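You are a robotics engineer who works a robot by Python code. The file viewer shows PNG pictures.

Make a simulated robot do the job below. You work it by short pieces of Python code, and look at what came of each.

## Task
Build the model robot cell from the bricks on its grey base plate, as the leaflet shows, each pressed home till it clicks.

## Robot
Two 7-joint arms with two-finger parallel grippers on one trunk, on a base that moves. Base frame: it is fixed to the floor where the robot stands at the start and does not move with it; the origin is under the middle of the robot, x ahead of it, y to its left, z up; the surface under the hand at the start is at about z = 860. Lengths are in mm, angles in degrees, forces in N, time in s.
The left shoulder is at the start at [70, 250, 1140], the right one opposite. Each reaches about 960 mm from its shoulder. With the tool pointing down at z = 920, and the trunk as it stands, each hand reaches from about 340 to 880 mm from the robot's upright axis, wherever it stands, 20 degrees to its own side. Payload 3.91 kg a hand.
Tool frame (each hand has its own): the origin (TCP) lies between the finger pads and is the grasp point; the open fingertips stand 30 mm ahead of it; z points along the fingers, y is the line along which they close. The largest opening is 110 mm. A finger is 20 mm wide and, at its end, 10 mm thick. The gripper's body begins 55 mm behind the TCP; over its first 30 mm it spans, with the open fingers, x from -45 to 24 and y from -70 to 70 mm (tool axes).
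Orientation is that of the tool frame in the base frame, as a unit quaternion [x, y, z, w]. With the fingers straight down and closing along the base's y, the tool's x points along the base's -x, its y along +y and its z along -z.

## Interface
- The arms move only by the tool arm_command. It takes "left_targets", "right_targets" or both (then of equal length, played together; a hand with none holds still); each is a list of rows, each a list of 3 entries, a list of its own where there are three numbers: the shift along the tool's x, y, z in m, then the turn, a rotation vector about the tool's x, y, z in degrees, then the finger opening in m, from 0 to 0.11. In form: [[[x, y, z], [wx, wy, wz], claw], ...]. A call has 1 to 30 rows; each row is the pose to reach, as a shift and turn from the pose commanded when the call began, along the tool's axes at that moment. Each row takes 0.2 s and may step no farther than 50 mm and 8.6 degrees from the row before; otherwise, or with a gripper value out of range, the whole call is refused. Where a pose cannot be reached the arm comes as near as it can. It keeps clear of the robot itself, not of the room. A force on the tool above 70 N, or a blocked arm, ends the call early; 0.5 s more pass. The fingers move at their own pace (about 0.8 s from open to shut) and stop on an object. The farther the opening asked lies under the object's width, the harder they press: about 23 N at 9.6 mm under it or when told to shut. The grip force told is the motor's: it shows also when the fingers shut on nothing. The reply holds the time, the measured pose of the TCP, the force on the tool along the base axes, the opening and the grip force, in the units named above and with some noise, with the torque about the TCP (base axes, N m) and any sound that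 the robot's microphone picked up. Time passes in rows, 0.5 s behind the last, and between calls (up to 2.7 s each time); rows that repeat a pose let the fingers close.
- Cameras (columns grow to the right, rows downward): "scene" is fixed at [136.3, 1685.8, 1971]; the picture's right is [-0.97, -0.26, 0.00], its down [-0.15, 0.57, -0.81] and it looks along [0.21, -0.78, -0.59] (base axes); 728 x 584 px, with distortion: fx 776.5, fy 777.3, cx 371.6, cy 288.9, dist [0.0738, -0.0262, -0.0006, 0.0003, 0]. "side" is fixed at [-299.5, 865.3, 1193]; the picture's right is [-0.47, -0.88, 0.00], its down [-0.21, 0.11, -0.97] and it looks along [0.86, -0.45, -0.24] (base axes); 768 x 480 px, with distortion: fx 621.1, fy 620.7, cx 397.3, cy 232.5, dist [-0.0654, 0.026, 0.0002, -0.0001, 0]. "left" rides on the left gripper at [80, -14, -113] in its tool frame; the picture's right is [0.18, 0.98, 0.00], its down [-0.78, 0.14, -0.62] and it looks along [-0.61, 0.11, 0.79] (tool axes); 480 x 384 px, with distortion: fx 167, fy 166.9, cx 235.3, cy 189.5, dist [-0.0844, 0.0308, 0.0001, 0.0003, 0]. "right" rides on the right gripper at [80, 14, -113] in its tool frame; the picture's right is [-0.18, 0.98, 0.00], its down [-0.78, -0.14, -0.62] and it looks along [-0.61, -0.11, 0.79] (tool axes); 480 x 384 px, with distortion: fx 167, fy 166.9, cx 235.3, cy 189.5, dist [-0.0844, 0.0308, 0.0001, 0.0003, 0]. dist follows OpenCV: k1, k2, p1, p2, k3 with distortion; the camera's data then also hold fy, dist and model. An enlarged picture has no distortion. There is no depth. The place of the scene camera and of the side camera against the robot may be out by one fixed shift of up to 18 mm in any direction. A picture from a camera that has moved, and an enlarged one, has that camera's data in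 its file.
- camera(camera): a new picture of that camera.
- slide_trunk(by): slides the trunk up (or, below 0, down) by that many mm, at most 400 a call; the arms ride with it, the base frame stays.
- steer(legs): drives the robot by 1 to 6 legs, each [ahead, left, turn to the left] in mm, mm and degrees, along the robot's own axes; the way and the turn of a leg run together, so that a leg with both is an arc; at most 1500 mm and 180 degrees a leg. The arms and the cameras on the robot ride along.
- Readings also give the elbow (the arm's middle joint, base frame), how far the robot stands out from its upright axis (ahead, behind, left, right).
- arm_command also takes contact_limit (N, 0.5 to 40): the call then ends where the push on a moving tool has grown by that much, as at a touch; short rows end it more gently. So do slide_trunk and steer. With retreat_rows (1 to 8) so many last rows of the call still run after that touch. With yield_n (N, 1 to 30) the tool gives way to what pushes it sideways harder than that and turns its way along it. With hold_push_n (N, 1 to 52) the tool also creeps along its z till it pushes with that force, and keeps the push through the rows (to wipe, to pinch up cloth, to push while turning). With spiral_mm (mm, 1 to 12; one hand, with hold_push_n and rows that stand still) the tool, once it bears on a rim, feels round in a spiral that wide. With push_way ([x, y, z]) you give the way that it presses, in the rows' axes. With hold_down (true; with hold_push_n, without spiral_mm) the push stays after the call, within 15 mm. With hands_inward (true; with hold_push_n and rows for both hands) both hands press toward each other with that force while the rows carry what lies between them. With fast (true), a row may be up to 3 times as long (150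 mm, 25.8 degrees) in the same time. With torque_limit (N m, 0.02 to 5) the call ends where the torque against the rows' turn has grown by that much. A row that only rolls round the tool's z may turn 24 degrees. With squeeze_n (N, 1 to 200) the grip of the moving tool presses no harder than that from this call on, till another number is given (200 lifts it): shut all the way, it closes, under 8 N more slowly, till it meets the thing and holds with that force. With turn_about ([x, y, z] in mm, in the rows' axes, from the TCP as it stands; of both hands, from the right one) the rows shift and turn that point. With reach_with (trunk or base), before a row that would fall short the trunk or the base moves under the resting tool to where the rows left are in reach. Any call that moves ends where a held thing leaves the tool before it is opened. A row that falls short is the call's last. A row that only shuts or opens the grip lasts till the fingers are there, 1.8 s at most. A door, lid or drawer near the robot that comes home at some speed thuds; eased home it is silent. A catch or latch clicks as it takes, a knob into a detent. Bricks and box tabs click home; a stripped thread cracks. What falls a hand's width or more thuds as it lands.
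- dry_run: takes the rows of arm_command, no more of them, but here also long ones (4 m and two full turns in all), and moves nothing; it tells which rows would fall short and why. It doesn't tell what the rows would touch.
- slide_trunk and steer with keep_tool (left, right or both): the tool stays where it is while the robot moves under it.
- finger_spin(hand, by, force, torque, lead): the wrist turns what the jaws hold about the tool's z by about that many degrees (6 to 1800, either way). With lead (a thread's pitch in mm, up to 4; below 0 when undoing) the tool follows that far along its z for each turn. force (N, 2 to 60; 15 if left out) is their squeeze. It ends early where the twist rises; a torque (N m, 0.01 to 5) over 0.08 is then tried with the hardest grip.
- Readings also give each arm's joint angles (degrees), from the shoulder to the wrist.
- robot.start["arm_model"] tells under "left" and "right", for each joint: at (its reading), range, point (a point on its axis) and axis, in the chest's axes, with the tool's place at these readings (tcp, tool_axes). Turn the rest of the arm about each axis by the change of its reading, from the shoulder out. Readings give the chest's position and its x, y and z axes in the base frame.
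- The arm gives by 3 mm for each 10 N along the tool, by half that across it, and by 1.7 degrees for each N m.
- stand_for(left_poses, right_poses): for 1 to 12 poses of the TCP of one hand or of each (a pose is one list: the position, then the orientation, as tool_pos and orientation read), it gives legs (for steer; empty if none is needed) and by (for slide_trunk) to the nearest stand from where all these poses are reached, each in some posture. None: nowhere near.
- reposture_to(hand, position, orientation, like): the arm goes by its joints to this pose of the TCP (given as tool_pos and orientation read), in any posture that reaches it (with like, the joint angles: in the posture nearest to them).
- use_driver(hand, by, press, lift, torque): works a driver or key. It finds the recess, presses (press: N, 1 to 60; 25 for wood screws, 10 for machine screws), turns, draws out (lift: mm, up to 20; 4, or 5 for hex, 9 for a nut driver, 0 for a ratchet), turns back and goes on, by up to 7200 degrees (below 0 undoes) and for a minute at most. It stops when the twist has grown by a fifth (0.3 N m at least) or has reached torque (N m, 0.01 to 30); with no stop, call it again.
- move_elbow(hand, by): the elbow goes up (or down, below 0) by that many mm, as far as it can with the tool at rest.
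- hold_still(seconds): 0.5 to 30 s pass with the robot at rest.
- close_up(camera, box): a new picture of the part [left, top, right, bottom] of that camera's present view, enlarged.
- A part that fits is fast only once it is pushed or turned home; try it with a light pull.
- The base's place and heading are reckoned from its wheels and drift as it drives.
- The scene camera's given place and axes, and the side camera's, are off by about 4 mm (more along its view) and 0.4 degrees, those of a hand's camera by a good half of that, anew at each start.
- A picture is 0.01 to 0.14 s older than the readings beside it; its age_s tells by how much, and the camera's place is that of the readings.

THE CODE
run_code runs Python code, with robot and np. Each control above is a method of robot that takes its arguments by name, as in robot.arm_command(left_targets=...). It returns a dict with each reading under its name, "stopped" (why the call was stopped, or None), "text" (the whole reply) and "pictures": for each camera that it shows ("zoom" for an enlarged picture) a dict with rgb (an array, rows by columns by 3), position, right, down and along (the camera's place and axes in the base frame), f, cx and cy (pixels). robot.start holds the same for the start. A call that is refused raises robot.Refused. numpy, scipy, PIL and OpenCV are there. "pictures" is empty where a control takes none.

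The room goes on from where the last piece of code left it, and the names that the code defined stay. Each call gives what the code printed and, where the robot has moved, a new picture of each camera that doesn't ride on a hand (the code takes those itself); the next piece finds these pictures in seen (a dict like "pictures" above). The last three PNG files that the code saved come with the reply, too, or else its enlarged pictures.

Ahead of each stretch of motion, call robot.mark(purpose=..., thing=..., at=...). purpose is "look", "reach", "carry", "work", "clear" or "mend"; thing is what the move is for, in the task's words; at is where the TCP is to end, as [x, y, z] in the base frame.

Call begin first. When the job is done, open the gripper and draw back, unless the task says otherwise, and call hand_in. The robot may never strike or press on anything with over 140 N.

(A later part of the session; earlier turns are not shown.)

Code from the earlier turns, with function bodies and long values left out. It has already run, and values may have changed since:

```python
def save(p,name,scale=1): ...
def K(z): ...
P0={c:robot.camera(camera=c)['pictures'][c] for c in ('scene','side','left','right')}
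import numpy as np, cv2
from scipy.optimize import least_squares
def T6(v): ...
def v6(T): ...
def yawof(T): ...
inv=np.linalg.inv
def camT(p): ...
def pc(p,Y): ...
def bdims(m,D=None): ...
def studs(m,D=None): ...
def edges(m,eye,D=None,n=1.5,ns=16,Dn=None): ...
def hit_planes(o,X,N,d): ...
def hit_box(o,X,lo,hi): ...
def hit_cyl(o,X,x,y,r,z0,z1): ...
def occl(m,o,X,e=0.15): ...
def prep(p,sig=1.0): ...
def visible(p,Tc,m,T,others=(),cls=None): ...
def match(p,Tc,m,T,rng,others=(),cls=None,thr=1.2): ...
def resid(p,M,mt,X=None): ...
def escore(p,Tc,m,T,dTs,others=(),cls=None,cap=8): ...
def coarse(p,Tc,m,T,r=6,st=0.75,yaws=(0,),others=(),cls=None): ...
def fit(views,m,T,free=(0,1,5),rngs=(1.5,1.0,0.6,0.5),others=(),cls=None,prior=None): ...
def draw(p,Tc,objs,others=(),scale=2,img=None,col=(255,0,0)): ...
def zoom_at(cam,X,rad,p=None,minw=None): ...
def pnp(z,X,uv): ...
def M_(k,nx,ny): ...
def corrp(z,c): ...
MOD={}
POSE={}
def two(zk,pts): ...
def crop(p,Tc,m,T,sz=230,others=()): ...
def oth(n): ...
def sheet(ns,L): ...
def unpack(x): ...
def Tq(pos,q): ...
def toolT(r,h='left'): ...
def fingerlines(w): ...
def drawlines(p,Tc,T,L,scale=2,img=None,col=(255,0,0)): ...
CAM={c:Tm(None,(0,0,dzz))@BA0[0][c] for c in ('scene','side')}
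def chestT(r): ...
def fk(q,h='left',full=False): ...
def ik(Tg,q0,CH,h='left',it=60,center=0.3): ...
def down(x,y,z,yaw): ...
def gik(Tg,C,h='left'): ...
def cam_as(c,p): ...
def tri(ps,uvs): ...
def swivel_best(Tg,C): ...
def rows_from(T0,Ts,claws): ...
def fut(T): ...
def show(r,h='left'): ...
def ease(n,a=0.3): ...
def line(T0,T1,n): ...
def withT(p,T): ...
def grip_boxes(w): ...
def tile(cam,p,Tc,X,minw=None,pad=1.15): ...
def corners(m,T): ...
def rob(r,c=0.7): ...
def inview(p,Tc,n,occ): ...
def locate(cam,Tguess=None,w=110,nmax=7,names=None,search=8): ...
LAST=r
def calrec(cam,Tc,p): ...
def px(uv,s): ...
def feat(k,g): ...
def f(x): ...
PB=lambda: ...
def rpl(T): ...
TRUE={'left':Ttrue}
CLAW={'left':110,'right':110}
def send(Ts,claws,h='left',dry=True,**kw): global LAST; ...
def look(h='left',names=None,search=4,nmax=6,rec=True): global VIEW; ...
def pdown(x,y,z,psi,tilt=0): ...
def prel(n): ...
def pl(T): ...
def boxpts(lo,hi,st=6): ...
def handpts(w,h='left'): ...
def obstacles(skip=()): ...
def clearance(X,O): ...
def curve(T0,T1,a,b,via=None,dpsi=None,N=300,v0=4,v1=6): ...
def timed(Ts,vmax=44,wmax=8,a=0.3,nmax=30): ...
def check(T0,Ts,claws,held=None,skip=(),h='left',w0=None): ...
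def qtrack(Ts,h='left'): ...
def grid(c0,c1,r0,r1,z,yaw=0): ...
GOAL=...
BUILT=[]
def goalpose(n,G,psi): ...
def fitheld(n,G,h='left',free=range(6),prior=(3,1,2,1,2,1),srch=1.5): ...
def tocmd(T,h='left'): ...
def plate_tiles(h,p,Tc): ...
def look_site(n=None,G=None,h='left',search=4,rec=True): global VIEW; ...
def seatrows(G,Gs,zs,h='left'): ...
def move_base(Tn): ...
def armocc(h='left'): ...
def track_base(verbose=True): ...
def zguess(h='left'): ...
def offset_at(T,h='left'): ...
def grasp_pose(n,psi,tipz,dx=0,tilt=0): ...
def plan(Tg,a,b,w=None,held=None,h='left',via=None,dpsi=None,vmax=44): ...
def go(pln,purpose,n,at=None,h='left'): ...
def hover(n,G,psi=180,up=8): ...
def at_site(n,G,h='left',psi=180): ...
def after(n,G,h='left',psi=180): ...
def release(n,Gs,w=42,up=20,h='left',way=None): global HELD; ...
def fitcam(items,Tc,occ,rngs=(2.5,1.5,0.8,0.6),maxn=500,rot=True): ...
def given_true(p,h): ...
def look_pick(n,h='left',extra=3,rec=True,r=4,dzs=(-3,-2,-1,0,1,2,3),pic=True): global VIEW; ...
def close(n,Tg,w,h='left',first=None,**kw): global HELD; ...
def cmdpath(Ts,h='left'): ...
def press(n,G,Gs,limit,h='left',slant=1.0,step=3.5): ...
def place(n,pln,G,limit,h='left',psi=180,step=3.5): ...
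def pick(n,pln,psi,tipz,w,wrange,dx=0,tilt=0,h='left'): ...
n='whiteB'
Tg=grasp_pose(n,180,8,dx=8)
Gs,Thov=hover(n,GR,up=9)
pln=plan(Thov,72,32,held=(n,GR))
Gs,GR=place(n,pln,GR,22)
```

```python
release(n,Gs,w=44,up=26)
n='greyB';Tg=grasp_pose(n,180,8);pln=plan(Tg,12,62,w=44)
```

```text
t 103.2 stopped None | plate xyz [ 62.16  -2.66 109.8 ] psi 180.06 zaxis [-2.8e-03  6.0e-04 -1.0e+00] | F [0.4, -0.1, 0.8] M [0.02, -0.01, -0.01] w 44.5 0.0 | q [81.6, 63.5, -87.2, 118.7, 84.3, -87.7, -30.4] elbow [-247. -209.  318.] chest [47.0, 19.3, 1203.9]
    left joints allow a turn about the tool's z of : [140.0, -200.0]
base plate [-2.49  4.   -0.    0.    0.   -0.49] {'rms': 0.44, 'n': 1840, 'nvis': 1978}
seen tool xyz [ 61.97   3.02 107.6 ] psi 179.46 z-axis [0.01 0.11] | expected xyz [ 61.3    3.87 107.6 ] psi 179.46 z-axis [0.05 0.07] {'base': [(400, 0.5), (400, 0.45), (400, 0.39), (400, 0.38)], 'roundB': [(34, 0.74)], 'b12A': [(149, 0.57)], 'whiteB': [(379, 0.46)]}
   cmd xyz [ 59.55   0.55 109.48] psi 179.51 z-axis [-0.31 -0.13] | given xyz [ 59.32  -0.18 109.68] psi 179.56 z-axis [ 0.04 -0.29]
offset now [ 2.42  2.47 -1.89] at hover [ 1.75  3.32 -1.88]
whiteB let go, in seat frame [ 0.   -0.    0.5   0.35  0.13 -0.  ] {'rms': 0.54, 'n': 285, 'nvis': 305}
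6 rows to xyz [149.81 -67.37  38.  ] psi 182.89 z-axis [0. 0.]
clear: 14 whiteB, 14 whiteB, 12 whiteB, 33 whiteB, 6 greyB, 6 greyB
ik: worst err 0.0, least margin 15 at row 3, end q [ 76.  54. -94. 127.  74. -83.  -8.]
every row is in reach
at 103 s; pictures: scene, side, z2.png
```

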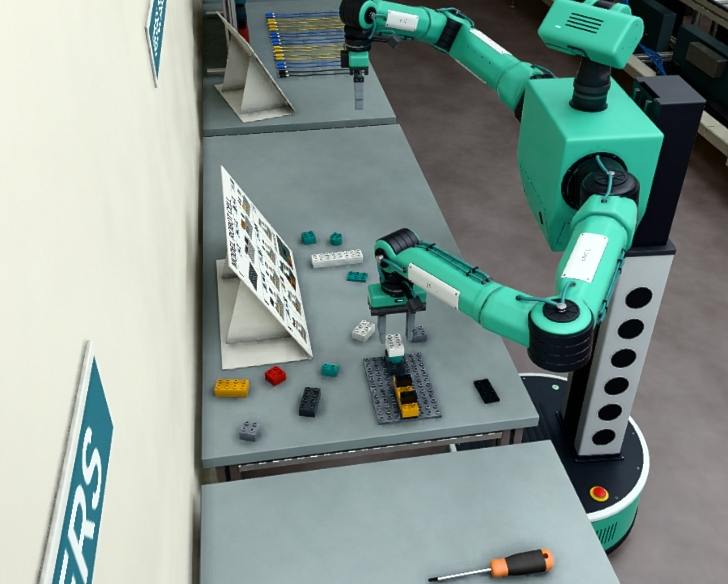

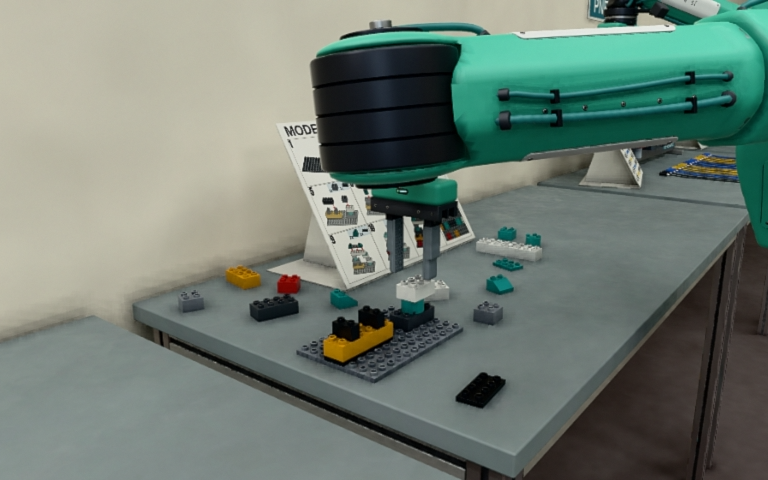

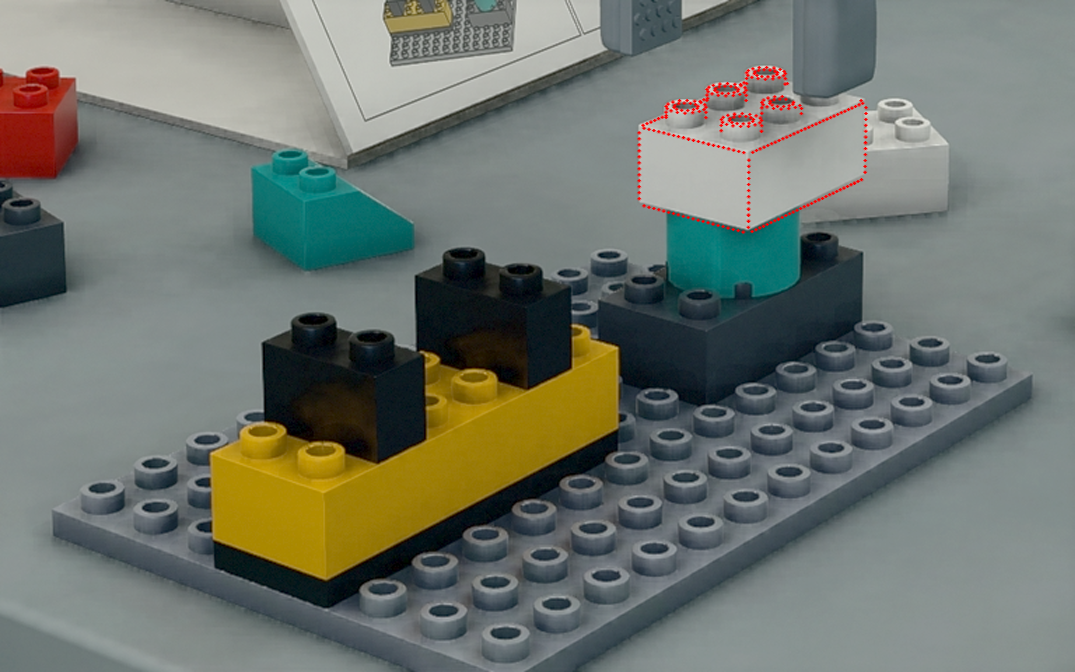

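```python
for k in GOAL:
    if k not in BUILT and GOAL[k][2,3]>40: GOAL[k][2,3]+=0.5
pln=plan(Tg,20,85,w=44,vmax=36)
GR=pick(n,pln,180,8,20,(28,33))
Gs,Thov=hover(n,GR,up=9);pln=plan(Thov,98,28,held=(n,GR),vmax=38)
```

```text
8 rows to xyz [149.81 -67.37  38.  ] psi 182.89 z-axis [0. 0.]
clear: 15 whiteB, 24 whiteB, 27 whiteB, 29 whiteB, 40 whiteB, 22 greyB, 6 greyB, 6 greyB
ik: worst err 0.0, least margin 15 at row 4, end q [ 76.  54. -95. 127.  74. -82.  -8.]
every row is in reach
t 105.3 stopped None | plate xyz [149.22 -70.95  39.5 ] psi 183.42 zaxis [-0.0022 -0.0039 -1.    ] | F [0.3, -0.5, -0.2] M [-0.03, 0.01, 0.0] w 44.5 0.0 | q [73.7, 54.1, -92.1, 127.0, 73.1, -83.8, -8.5] elbow [-205. -171.  276.] chest [48.0, 19.1, 1205.5]
    left joints allow a turn about the tool's z of : [160.0, -180.0]
seen tool xyz [148.81 -66.63  38.  ] psi 182.52 z-axis [ 0.08 -0.2 ] | expected xyz [149.81 -67.37  38.  ] psi 182.89 z-axis [-0. -0.] {'greyB': [(261, 0.64)], 'base': [(300, 0.45)]}
   cmd xyz [146.9  -69.47  39.88] psi 182.97 z-axis [-0.1  -0.08] | given xyz [145.83 -70.26  40.4 ] psi 182.71 z-axis [ 0.14 -0.3 ]
held greyB in tool [-0.81 -0.7  38.  ] rot [-0.2  -0.06  0.45] {'rms': 0.62, 'n': 254, 'nvis': 263}
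left to go [-0.35 -1.15 -0.  ]
t 106.5 stopped None | plate xyz [149.4  -70.81  40.1 ] psi 183.42 zaxis [-0.0027 -0.0067 -1.    ] | F [-0.3, -0.4, 1.0] M [0.01, -0.05, -0.01] w 30.8 23.8 | q [73.8, 54.0, -92.0, 127.0, 73.2, -83.9, -8.4] elbow [-205. -171.  276.] chest [48.0, 19.0, 1205.5]
    left_mean force : [0.05, -0.27, 0.28]
    right_mean force : [-0.29, 0.0, -0.25]
    left joints allow a turn about the tool's z of : [160.0, -180.0]
seen tool xyz [149.72 -67.39  39.02] psi 182.55 z-axis [ 0.06 -0.17] | expected xyz [149.71 -67.43  38.  ] psi 182.52 z-axis [ 0.08 -0.2 ] {'greyB': [(225, 0.7)], 'base': [(300, 0.62)]}
   cmd xyz [147.8  -70.27  39.88] psi 182.97 z-axis [-0.1  -0.08] | given xyz [147.48 -69.4   40.49] psi 182.74 z-axis [ 0.12 -0.27]
held greyB in tool [ 0.14  0.09 39.02] rot [-0.17 -0.06 -0.26] {'rms': 0.67, 'n': 226, 'nvis': 229}
8 rows to xyz [ 61.61   3.48 112.52] psi 179.77 z-axis [ 0.06 -0.17]
clear: 6 table, 26 table, 53 whiteB, 44 whiteB, 31 whiteB, 32 whiteB, 16 whiteB, 5 whiteB
ik: worst err 0.0, least margin 15 at row 2, end q [ 84.  64. -89. 118.  85. -87. -31.]
every row is in reach
at 107 s; pictures: scene, side, z1.png
```

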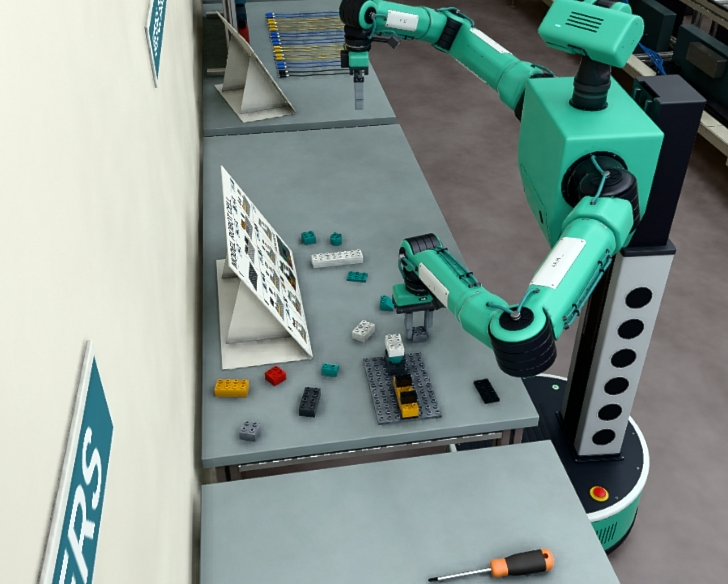

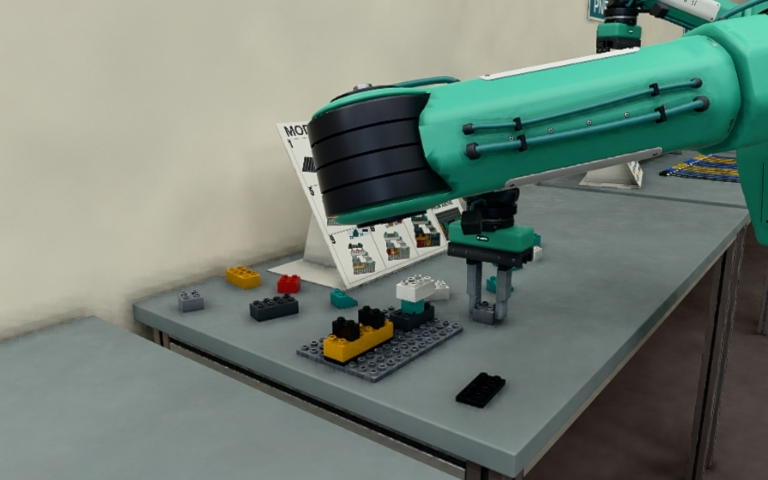

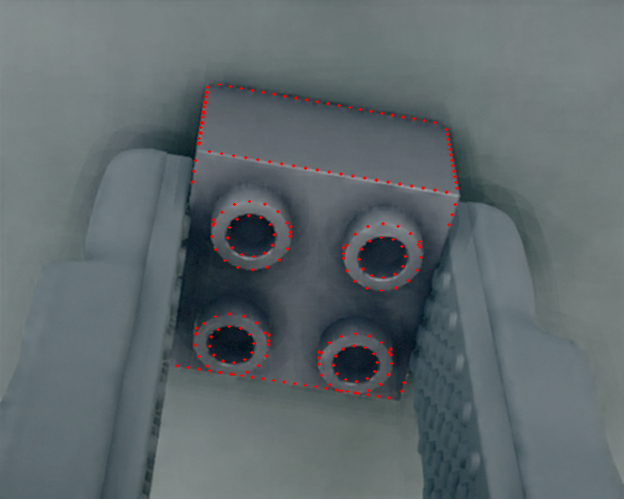

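```python
def at_site(n,G,h='left',psi=180):
    POSE[n]=TRUE[h]@G;track_base();Gs=goalpose(n,G,psi)
    look_site(n,G,h)
    G2,z,occ=fitheld(n,G,h,free=(0,1,5),prior=None);POSE[n]=TRUE[h]@G2
    print('brick in seat frame (hand cam)',v6(inv(Gs)@POSE[n]).round(2))
    zs=tile('side',P0['side'],CAM['side'],corners(MOD[n],POSE[n]),pad=1.5)
    T=POSE[n];so=oth(n)+armocc(h)
    for rg in(1.2,0.8,0.5):
        m1=match(z,VIEW[0],MOD[n],T,min(rg,0.6),occ);m2=match(zs,CAM['side'],MOD[n],T,rg,so)
        if m2 is None or len(m2['X'])<40: print('side cam sees too little');break
        mk=lambda x:T@T6([x[0],x[1],x[2],0,0,x[3]])
        s=least_squares(lambda x:rob(np.r_[resid(z,inv(VIEW[0])@mk(x),m1),resid(zs,inv(CAM['side'])@mk(x),m2)]),np.zeros(4));T=mk(s.x)
    else:
        print('   two cameras',v6(inv(Gs)@T).round(2),len(m1['X']),len(m2['X']),round(float(np.sqrt(np.mean(s.fun**2))),2));POSE[n]=T;G2=inv(TRUE[h])@T
    a=draw(z,VIEW[0],[(MOD[k],POSE[k]) for k in [n,'base']+BUILT],others=occ,scale=1.5)
    b=draw(zs,CAM['side'],[(MOD[n],POSE[n])],so,scale=1.2);save(np.hstack([a,b[:a.shape[0]]]),'z1.png')
    return Gs,G2
def place(n,pln,G,limit,h='left',psi=180,step=3.5):
    Gs=goalpose(n,G,psi);go(pln,'carry',n,Gs@inv(G),h=h);Gs,G2=at_site(n,G,h,psi)
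    e=v6(inv(Gs)@TRUE[h]@G2)
    assert np.linalg.norm(e[:2])<2.5 and 5.5<e[2]<13 and np.abs(e[3:]).max()<1.2 and np.linalg.norm((G2-G)[:3,3])<2,e
    r=press(n,G2,Gs,limit,h,step=step);return after(n,G2,h,psi),G2
Gs,GR=place(n,pln,GR,22)
```

```text
t 108.5 stopped None | plate xyz [ 60.96  -2.1  113.5 ] psi 180.33 zaxis [-0.004  -0.0049 -1.    ] | F [-0.4, -0.9, 0.3] M [-0.02, 0.0, -0.01] w 30.8 23.2 | q [80.8, 63.5, -85.8, 118.7, 84.4, -88.6, -30.3] elbow [-245. -213.  317.] chest [46.5, 19.2, 1205.3]
    left joints allow a turn about the tool's z of : [140.0, -200.0]
base plate [-2.52  4.   -0.    0.    0.   -0.48] {'rms': 0.44, 'n': 1843, 'nvis': 1979}
seen tool xyz [ 61.03   3.28 111.6 ] psi 179.73 z-axis [ 0.03 -0.03] | expected xyz [ 61.61   3.48 112.52] psi 179.77 z-axis [ 0.06 -0.17] {'base': [(400, 0.51), (400, 0.45), (400, 0.39), (400, 0.38)], 'roundB': [(25, 0.72)], 'b12A': [(147, 0.55)], 'whiteB': [(79, 0.63)]}
   cmd xyz [ 58.89   0.65 114.41] psi 179.85 z-axis [-0.05 -0.24] | given xyz [ 58.28  -1.36 112.74] psi 179.89 z-axis [-0.14 -0.32]
held greyB in tool [ 0.05  0.09 39.02] rot [-0.17 -0.06 -0.09] {'rms': 0.67, 'n': 225, 'nvis': 228}
brick in seat frame (hand cam) [ 0.47  0.11  8.08 -0.14 -0.03  0.12]
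   two cameras [ 1.58  0.29  9.8  -0.14 -0.03 -0.2 ] 229 182 0.6
Traceback (most recent call last):
  File "code63", line 24, in <module>
    Gs,GR=place(n,pln,GR,22)
          ~~~~~^^^^^^^^^^^^^
  File "code63", line 22, in place
    assert np.linalg.norm(e[:2])<2.5 and 5.5<e[2]<13 and np.abs(e[3:]).max()<1.2 and np.linalg.norm((G2-G)[:3,3])<2,e
           ^^^^^^^^^^^^^^^^^^^^^^^^^^^^^^^^^^^^^^^^^^^^^^^^^^^^^^^^^^^^^^^^^^^^^^^^^^^^^^^^^^^^^^^^^^^^^^^^^^^^^^^^
AssertionError: [ 1.58259279  0.29050097  9.80408038 -0.14466453 -0.03070641 -0.19633472]
at 108 s; pictures: scene, side, z1.png
```

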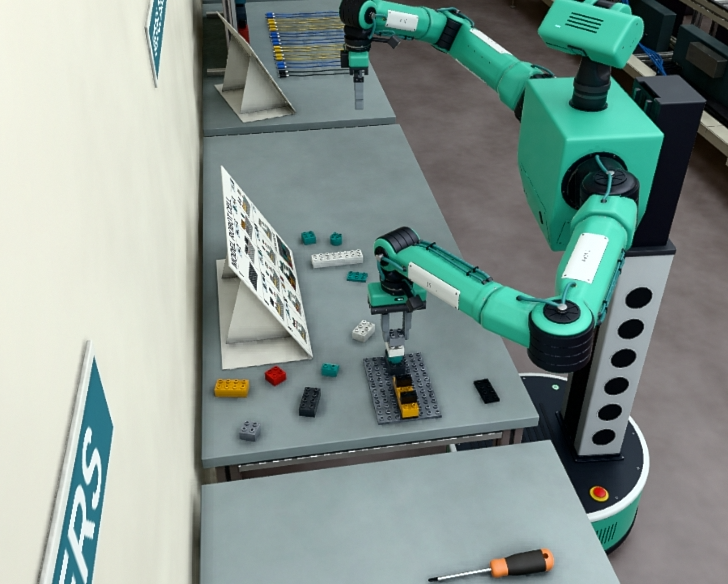

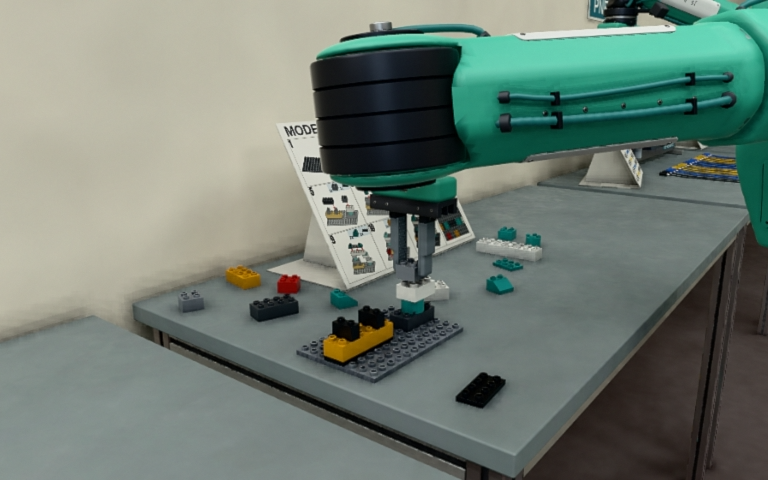

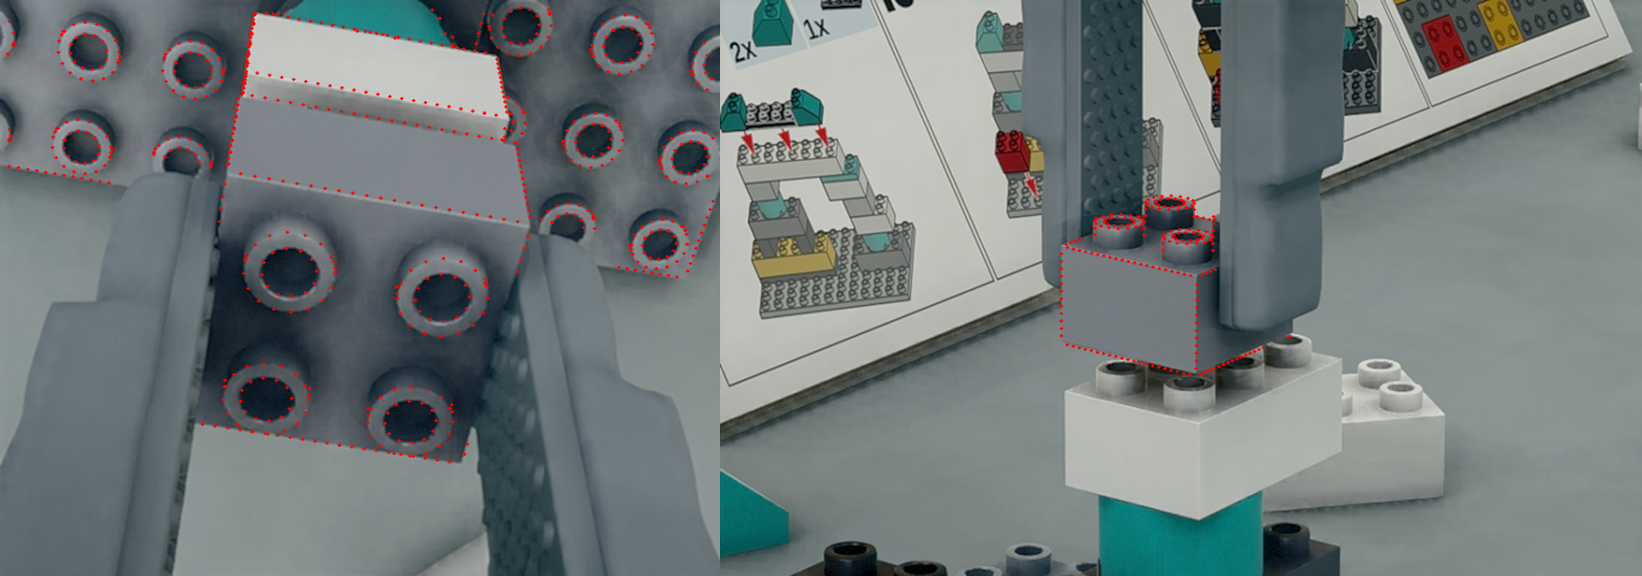

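```python
GR=inv(TRUE['left'])@POSE[n];Gs=goalpose(n,GR,180);print(GR[:3,3],v6(inv(Gs)@TRUE['left']@GR).round(2))
r=press(n,GR,Gs,22);Gs=after(n,GR)
```

```text
[ 1.16210732 -0.08779814 37.29231733] [ 1.58  0.29  9.8  -0.14 -0.03 -0.2 ]
t 110.9 stopped stopped in row 10 (left hand): the force on the tool changed by as much as was asked; the commanded pose now lies on the row's line, as far along as the tool got | plate xyz [ 63.29  -1.18 103.8 ] psi 180.32 zaxis [ 0.  0. -1.] | F [0.9, 0.3, 1.9] M [0.0, -0.02, 0.01] w 30.8 23.0 | q [80.1, 63.3, -86.9, 118.4, 83.1, -87.0, -30.1] elbow [-245. -210.  320.] chest [46.2, 19.0, 1206.4]
    left joints allow a turn about the tool's z of : [140.0, -200.0]
    heard : click
    stopped in row 10 (left hand) : the force on the tool changed by as much as was asked; the commanded pose now lies on the row's line, as far along as the tool got
base plate [-1.8   4.64 -0.    0.    0.   -0.36] {'rms': 0.43, 'n': 1823, 'nvis': 1967}
brick in seat frame (side cam) [ 0.    0.   -0.1   1.05 -0.13  0.  ] {'rms': 0.59, 'n': 181, 'nvis': 191}
seen tool xyz [ 62.89   4.41 101.4 ] psi 179.75 z-axis [0.2  0.32] | expected xyz [ 62.61   3.55 101.19] psi 179.92 z-axis [ 0.03 -0.03] {'base': [(400, 0.51), (400, 0.44), (400, 0.41), (400, 0.37)], 'roundB': [(36, 0.69)], 'b12A': [(153, 0.59)], 'whiteB': [(96, 0.55)]}
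   cmd xyz [ 60.46   0.93 104.6 ] psi 180.05 z-axis [-0.05 -0.24] | given xyz [ 60.23   0.88 103.23] psi 179.88 z-axis [0.24 0.  ]
tool over its seat place [-0.44 -0.03 -0.39]
at 111 s; pictures: scene, side, z2.png
```

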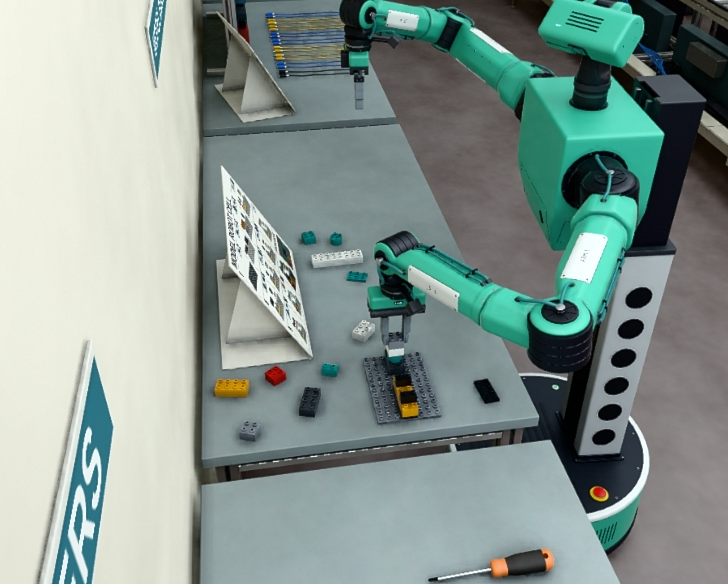

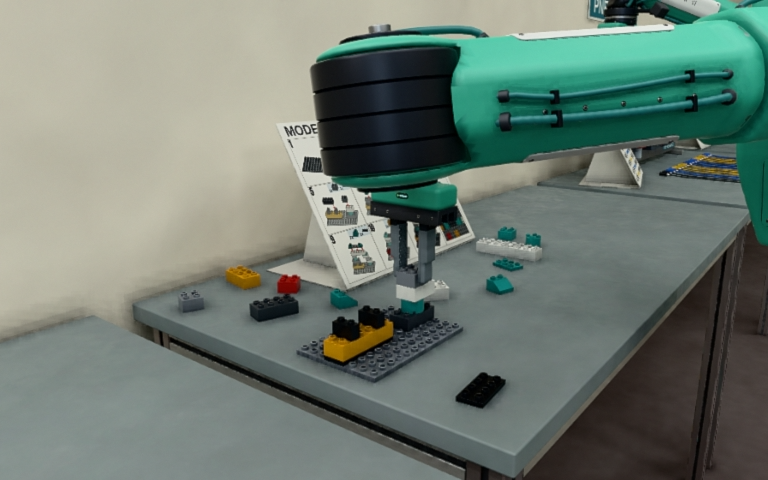

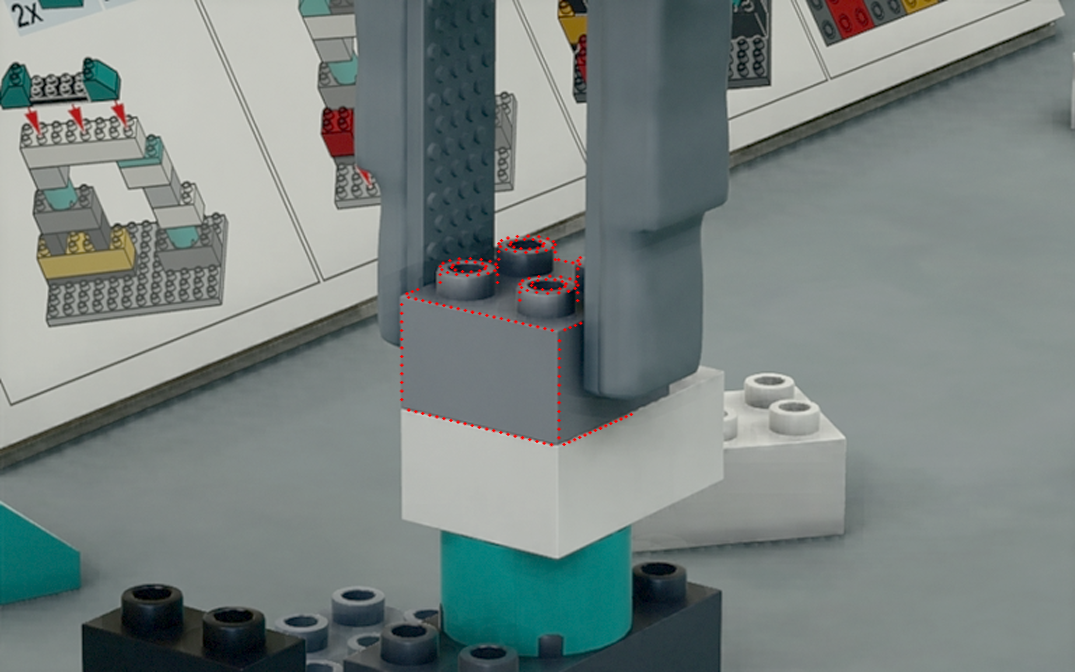

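```python
release(n,Gs,w=44,up=26)
n='darkA';Tg=grasp_pose(n,180,8);pln=plan(Tg,16,85,w=44)
```

```text
t 112.3 stopped None | plate xyz [ 62.53  -2.28 127.9 ] psi 180.35 zaxis [-1.0e-04 -7.2e-03 -1.0e+00] | F [0.3, -0.2, -0.2] M [0.01, 0.01, 0.03] w 44.8 0.0 | q [82.1, 63.4, -85.1, 118.8, 86.0, -90.0, -30.1] elbow [-247. -210.  324.] chest [46.3, 19.2, 1206.6]
    left joints allow a turn about the tool's z of : [140.0, -200.0]
base plate [-1.79  4.47 -0.    0.    0.   -0.36] {'rms': 0.44, 'n': 1845, 'nvis': 1977}
seen tool xyz [ 62.73   2.95 127.15] psi 179.74 z-axis [ 0.09 -0.17] | expected xyz [ 62.61   3.55 127.91] psi 179.75 z-axis [0.2  0.32] {'base': [(400, 0.49), (400, 0.45), (400, 0.4), (400, 0.38)], 'b12A': [(147, 0.57)], 'whiteB': [(179, 0.63)], 'greyB': [(283, 0.76)]}
   cmd xyz [ 60.46   0.93 130.72] psi 180.05 z-axis [-0.05 -0.24] | given xyz [ 59.56   0.45 129.56] psi 179.85 z-axis [ 0.13 -0.53]
offset now [ 2.27  2.03 -3.57] at hover [ 2.14  2.63 -2.81]
greyB let go, in seat frame [ 0.   -0.    0.08  0.81  0.29  0.  ] {'rms': 0.56, 'n': 243, 'nvis': 263}
9 rows to xyz [-20.83 194.56  38.  ] psi 162.27 z-axis [0. 0.]
clear: 16 greyB, 21 greyB, 20 greyB, 42 greyB, 74 darkA, 64 darkA, 28 darkA, 6 darkA, 6 darkA
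ik: worst err 0.0, least margin 24 at row 0, end q [ 79.  50. -90.  74.  85. -80. -78.]
every row is in reach
at 112 s; pictures: scene, side, z2.png
```

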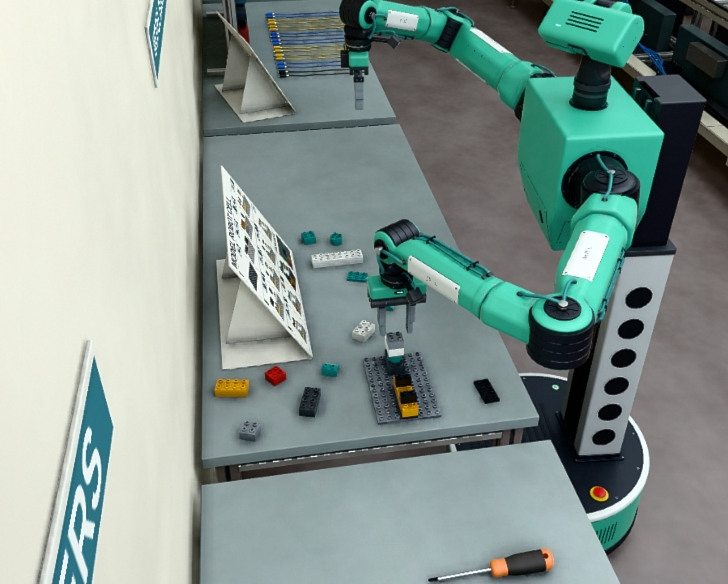

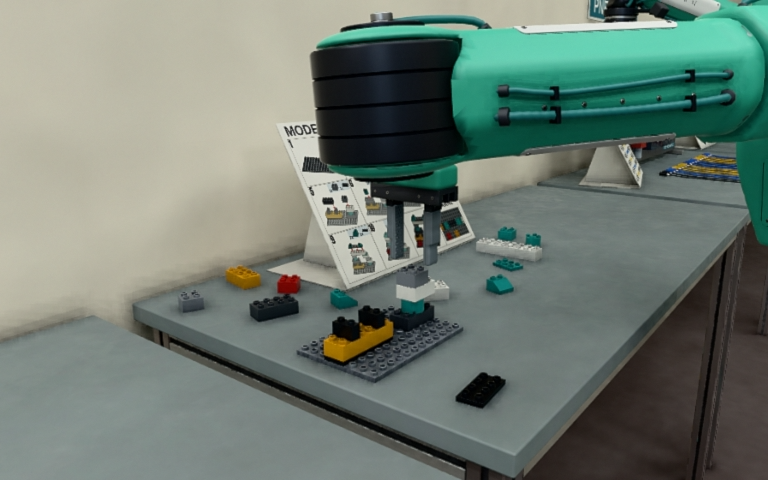

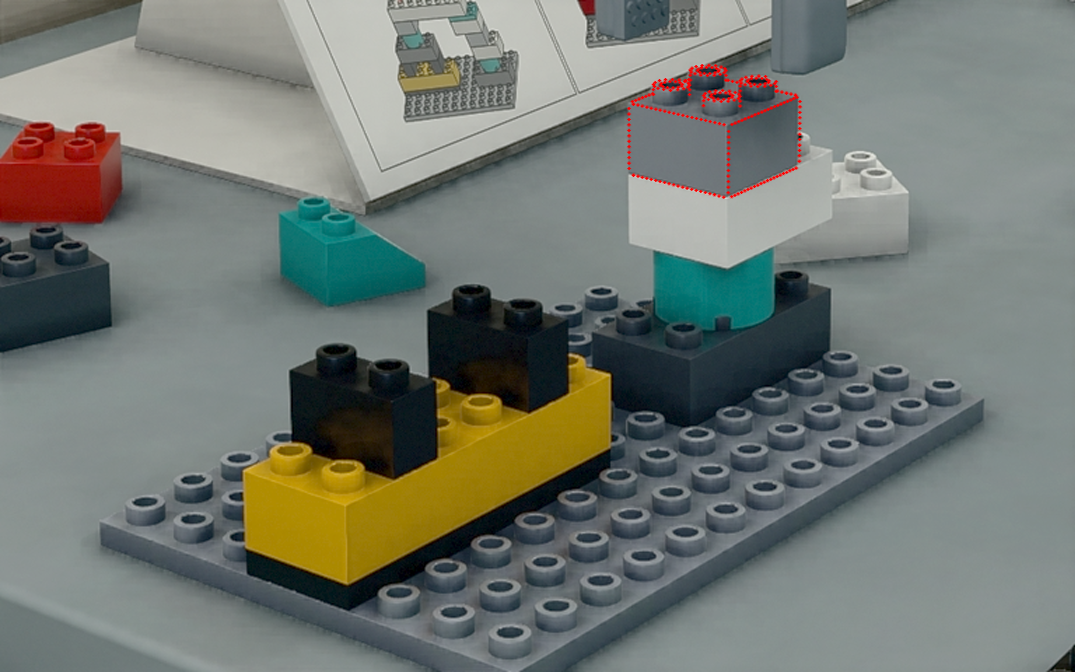

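```python
GR=pick(n,pln,180,8,20,(28,33))
Gs,Thov=hover(n,GR,up=9);pln=plan(Thov,75,30,held=(n,GR))
```

```text
t 114.6 stopped None | plate xyz [-25.5 187.   38.7] psi 162.75 zaxis [-4.5e-03  2.0e-04 -1.0e+00] | F [0.0, 0.4, -0.6] M [0.0, 0.04, -0.03] w 44.8 0.0 | q [77.6, 50.2, -87.6, 75.2, 83.9, -81.0, -77.5] elbow [-188. -145.  293.] chest [47.4, 19.4, 1206.4]
    left joints allow a turn about the tool's z of : [90.0, -250.0]
seen tool xyz [-21.84 194.89  37.8 ] psi 162.28 z-axis [-0.08 -0.01] | expected xyz [-20.83 194.56  38.  ] psi 162.27 z-axis [-0. -0.] {'darkA': [(300, 0.47)], 'greyA': [(275, 0.51)], 'yel24': [(300, 0.47)]}
   cmd xyz [-24.37 191.45  40.81] psi 162.36 z-axis [-0.12 -0.04] | given xyz [-25.88 190.04  40.24] psi 162.47 z-axis [-0.06 -0.13]
held darkA in tool [-1.08e+00 -1.00e-02  3.78e+01] rot [-0.04  0.07 -0.02] {'rms': 0.47, 'n': 421, 'nvis': 439}
left to go [ 0.1  -1.03  0.2 ]
t 115.8 stopped None | plate xyz [-24.69 188.51  41.1 ] psi 162.75 zaxis [-4.5e-03  2.0e-04 -1.0e+00] | F [0.2, 0.4, 1.5] M [0.06, 0.0, -0.01] w 30.8 23.2 | q [77.6, 50.1, -87.5, 75.2, 83.8, -81.2, -77.4] elbow [-185. -143.  288.] chest [47.3, 19.4, 1206.4]
    left_mean force : [0.46, 0.12, 1.05]
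    right_mean force : [0.21, 0.23, 0.11]
    left joints allow a turn about the tool's z of : [90.0, -250.0]
seen tool xyz [-21.26 194.77  38.64] psi 162.19 z-axis [-0.09 -0.1 ] | expected xyz [-20.87 194.54  38.  ] psi 162.28 z-axis [-0.08 -0.01] {'darkA': [(300, 0.56)], 'greyA': [(274, 0.59)], 'yel24': [(300, 0.5)]}
   cmd xyz [-23.4  191.11  41.01] psi 162.36 z-axis [-0.12 -0.04] | given xyz [-25.48 190.43  40.54] psi 162.38 z-axis [-0.07 -0.21]
held darkA in tool [-0.31 -0.06 38.64] rot [-0.12  0.06 -0.05] {'rms': 0.51, 'n': 360, 'nvis': 381}
8 rows to xyz [-50.06   4.92  99.34] psi 179.68 z-axis [-0.06 -0.12]
clear: 7 table, 32 table, 63 table, 74 slopeA, 48 b12A, 32 b12A, 19 b12A, 5 b12A
ik: worst err 0.0, least margin 27 at row 3, end q [ 81.  76. -88. 114.  85. -84. -47.]
every row is in reach
at 116 s; pictures: scene, side, z1.png
```

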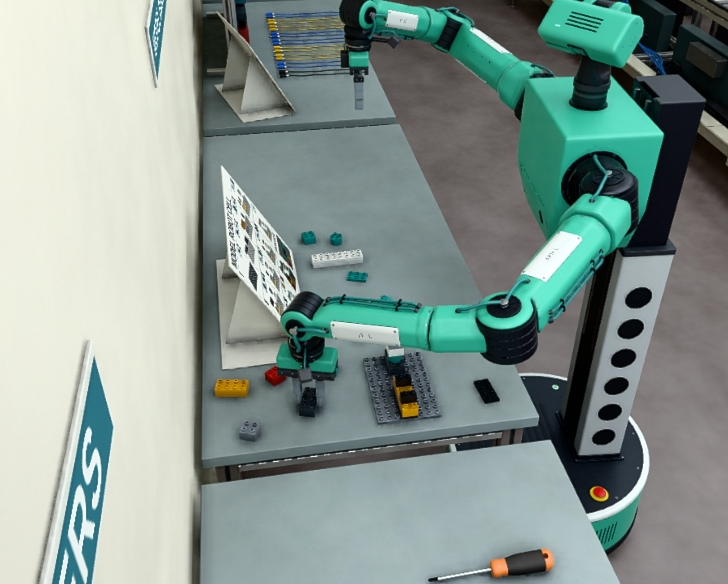

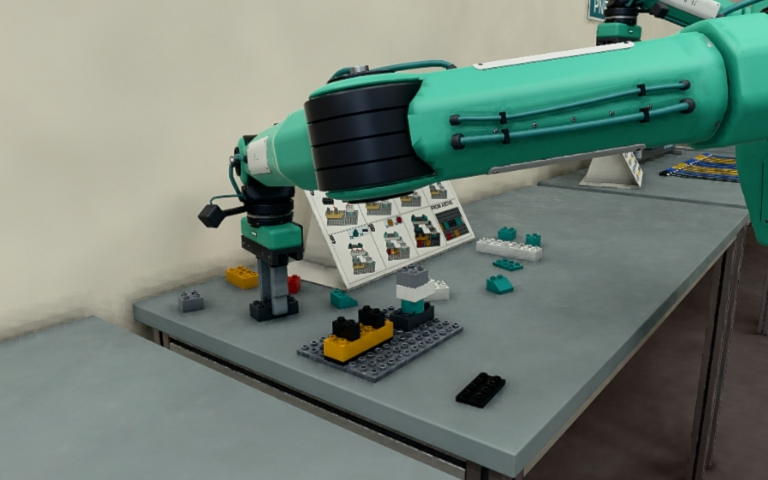

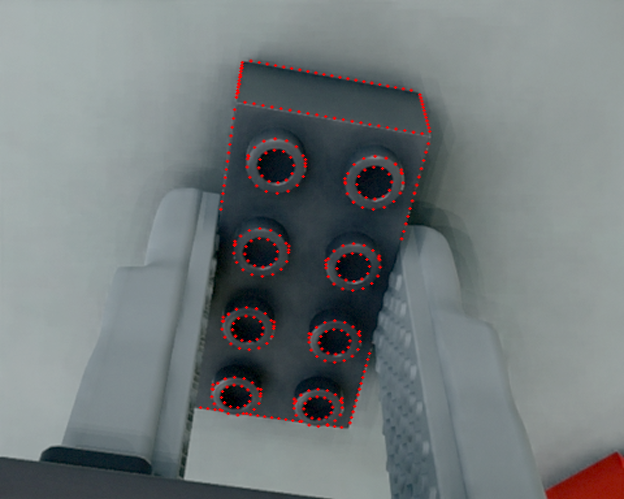

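```python
def place(n,pln,G,limit,h='left',psi=180,step=3.5):
    Gs=goalpose(n,G,psi);go(pln,'carry',n,Gs@inv(G),h=h);Gs,G2=at_site(n,G,h,psi)
    e=v6(inv(Gs)@TRUE[h]@G2)
    assert np.linalg.norm(e[:2])<2.8 and 5.5<e[2]<13 and np.abs(e[3:]).max()<1.2 and np.linalg.norm((G2-G)[:3,3])<2.6,e
    r=press(n,G2,Gs,limit,h,step=step);return after(n,G2,h,psi),G2
Gs,GR=place(n,pln,GR,26)
```

```text
t 117.9 stopped None | plate xyz [-52.63  -0.19 100.4 ] psi 180.3 zaxis [-0.0062 -0.0088 -0.9999] | F [0.5, -1.2, -0.3] M [0.02, 0.01, -0.01] w 30.8 23.1 | q [76.6, 75.7, -84.0, 114.2, 84.0, -85.4, -46.7] elbow [-287. -286.  328.] chest [47.9, 19.3, 1209.0]
    left joints allow a turn about the tool's z of : [120.0, -220.0]
base plate [-1.84  4.44 -0.    0.    0.   -0.36] {'rms': 0.44, 'n': 1830, 'nvis': 1978}
seen tool xyz [-50.91   6.37  98.47] psi 179.74 z-axis [-0.07 -0.33] | expected xyz [-50.06   4.92  99.34] psi 179.68 z-axis [-0.06 -0.12] {'base': [(400, 0.46), (400, 0.42), (172, 0.41), (65, 0.37)], 'b12B': [(83, 0.85)]}
   cmd xyz [-52.67   1.84 102.35] psi 179.76 z-axis [-0.16 -0.2 ] | given xyz [-55.02   2.44 100.85] psi 179.97 z-axis [-0.18 -0.44]
held darkA in tool [-0.34 -0.08 38.64] rot [-0.12  0.06  0.09] {'rms': 0.49, 'n': 370, 'nvis': 380}
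brick in seat frame (hand cam) [ 0.78 -1.32  8.13  0.21 -0.01  0.19]
   two cameras [ 1.27 -1.27  8.99  0.21 -0.01  0.22] 375 288 0.58
t 120.7 stopped stopped in row 11 (left hand): the force on the tool changed by as much as was asked; the commanded pose now lies on the row's line, as far along as the tool got | plate xyz [-50.81  -2.07  87.8 ] psi 180.1 zaxis [-4.4e-03 -5.0e-04 -1.0e+00] | F [1.1, 0.0, 1.9] M [0.02, -0.02, 0.01] w 30.8 23.3 | q [74.9, 75.7, -84.0, 114.3, 82.7, -83.7, -46.8] elbow [-289. -287.  323.] chest [47.4, 18.8, 1208.7]
    left joints allow a turn about the tool's z of : [120.0, -220.0]
    heard : click
    stopped in row 11 (left hand) : the force on the tool changed by as much as was asked; the commanded pose now lies on the row's line, as far along as the tool got
base plate [-1.96  4.9  -0.    0.    0.   -0.34] {'rms': 0.44, 'n': 1819, 'nvis': 1960}
brick in seat frame (side cam) [-0.    0.   -0.28  0.6   0.27  0.  ] {'rms': 0.65, 'n': 276, 'nvis': 288}
seen tool xyz [-49.95   5.42  86.52] psi 179.48 z-axis [-0.13  0.12] | expected xyz [-49.66   5.09  88.67] psi 179.52 z-axis [-0.07 -0.33] {'base': [(400, 0.46), (400, 0.43), (156, 0.39), (56, 0.57)], 'b12B': [(70, 0.84)]}
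   cmd xyz [-51.42   0.56  93.36] psi 179.55 z-axis [-0.16 -0.19] | given xyz [-52.59   0.86  88.18] psi 179.67 z-axis [-0.1   0.05]
tool over its seat place [-0.18  0.01 -2.95]
at 121 s; pictures: scene, side, z1.png, z2.png
```

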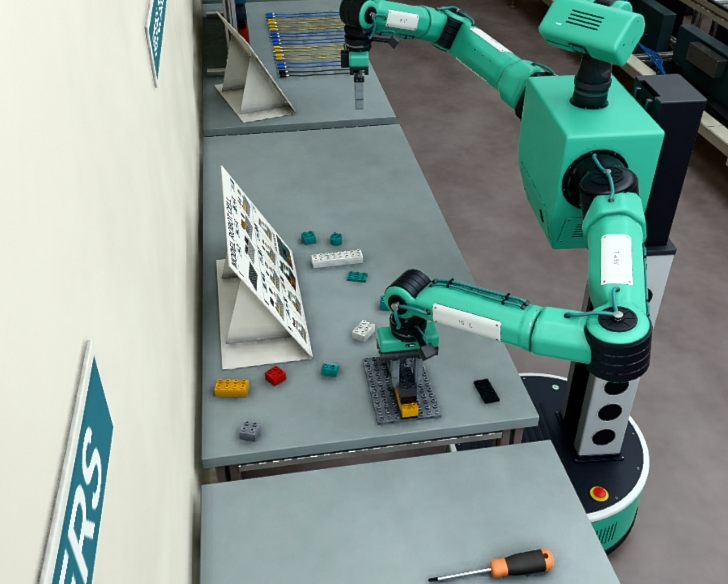

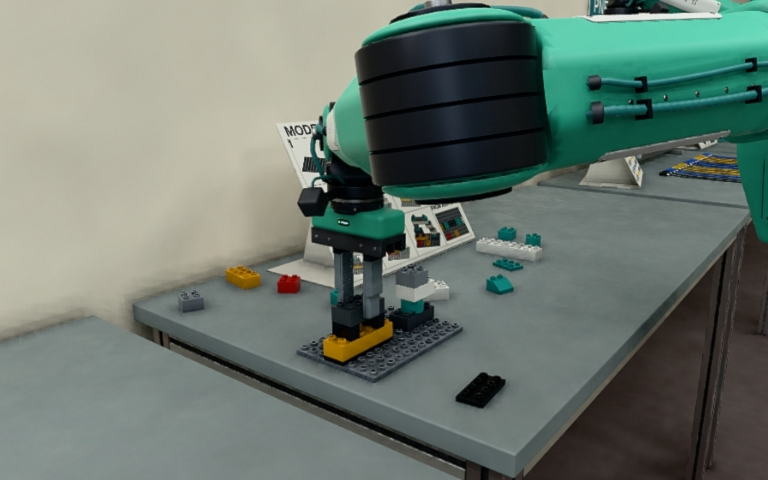

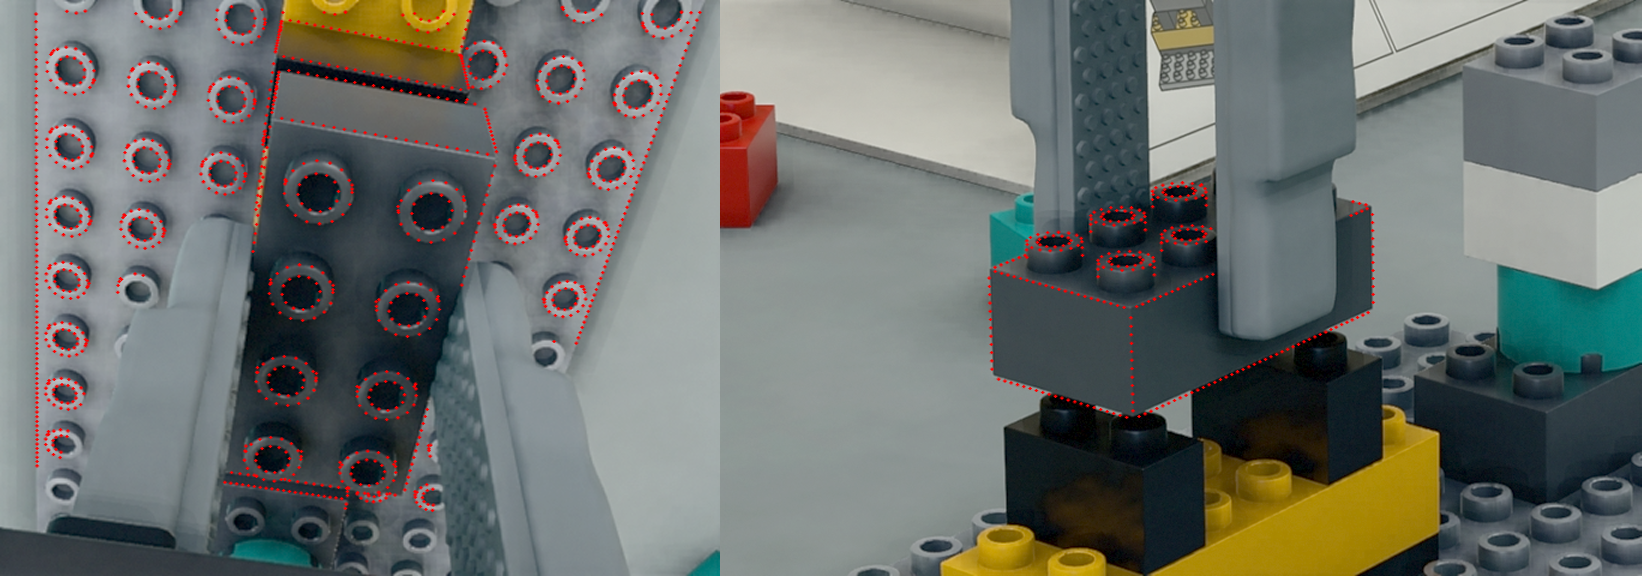

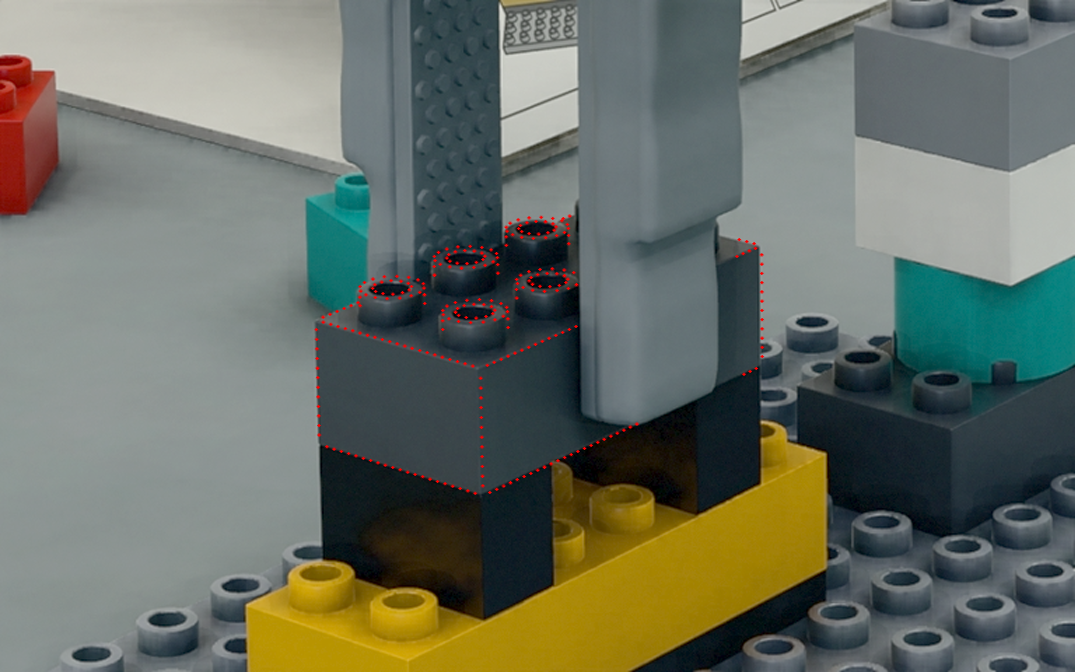

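```python
release(n,Gs,w=44,up=28)
n='whiteA';Tg=grasp_pose(n,160,8,dx=-8);pln=plan(Tg,45,108,w=44)
```

```text
t 122.5 stopped None | plate xyz [-51.47  -4.47 115.5 ] psi 180.08 zaxis [-0.0061 -0.0016 -1.    ] | F [0.1, 0.0, 0.0] M [0.02, 0.03, -0.02] w 43.4 0.1 | q [76.7, 76.2, -82.0, 115.2, 84.7, -87.0, -46.6] elbow [-288. -292.  331.] chest [47.0, 19.4, 1210.2]
    left joints allow a turn about the tool's z of : [120.0, -220.0]
base plate [-2.05  4.41 -0.    0.    0.   -0.3 ] {'rms': 0.44, 'n': 1832, 'nvis': 1949}
seen tool xyz [-49.44   3.49 113.54] psi 179.49 z-axis [-0.21  0.09] | expected xyz [-49.66   5.09 113.93] psi 179.48 z-axis [-0.13  0.12] {'base': [(400, 0.42), (400, 0.42), (288, 0.4), (361, 0.4)], 'b12B': [(97, 0.83)], 'darkA': [(400, 0.58)]}
   cmd xyz [-51.42   0.56 117.81] psi 179.55 z-axis [-0.16 -0.19] | given xyz [-53.74  -1.3  115.92] psi 179.68 z-axis [-0.05 -0.06]
offset now [ 1.98  2.94 -4.27] at hover [ 1.76  4.53 -3.88]
darkA let go, in seat frame [-0.   -0.   -0.05  0.81 -0.02 -0.  ] {'rms': 0.54, 'n': 346, 'nvis': 372}
11 rows to xyz [187.08  46.15  38.  ] psi 140.22 z-axis [0. 0.]
clear: 14 darkA, 32 darkA, 47 darkA, 36 greyB, 34 greyB, 33 greyB, 45 greyB, 58 whiteB, 23 whiteA, 6 whiteA, 6 whiteA
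ik: worst err 0.0, least margin 22 at row 3, end q [ 77.  43. -92. 106.  78. -83. -61.]
every row is in reach
at 122 s; pictures: scene, side, z2.png
```

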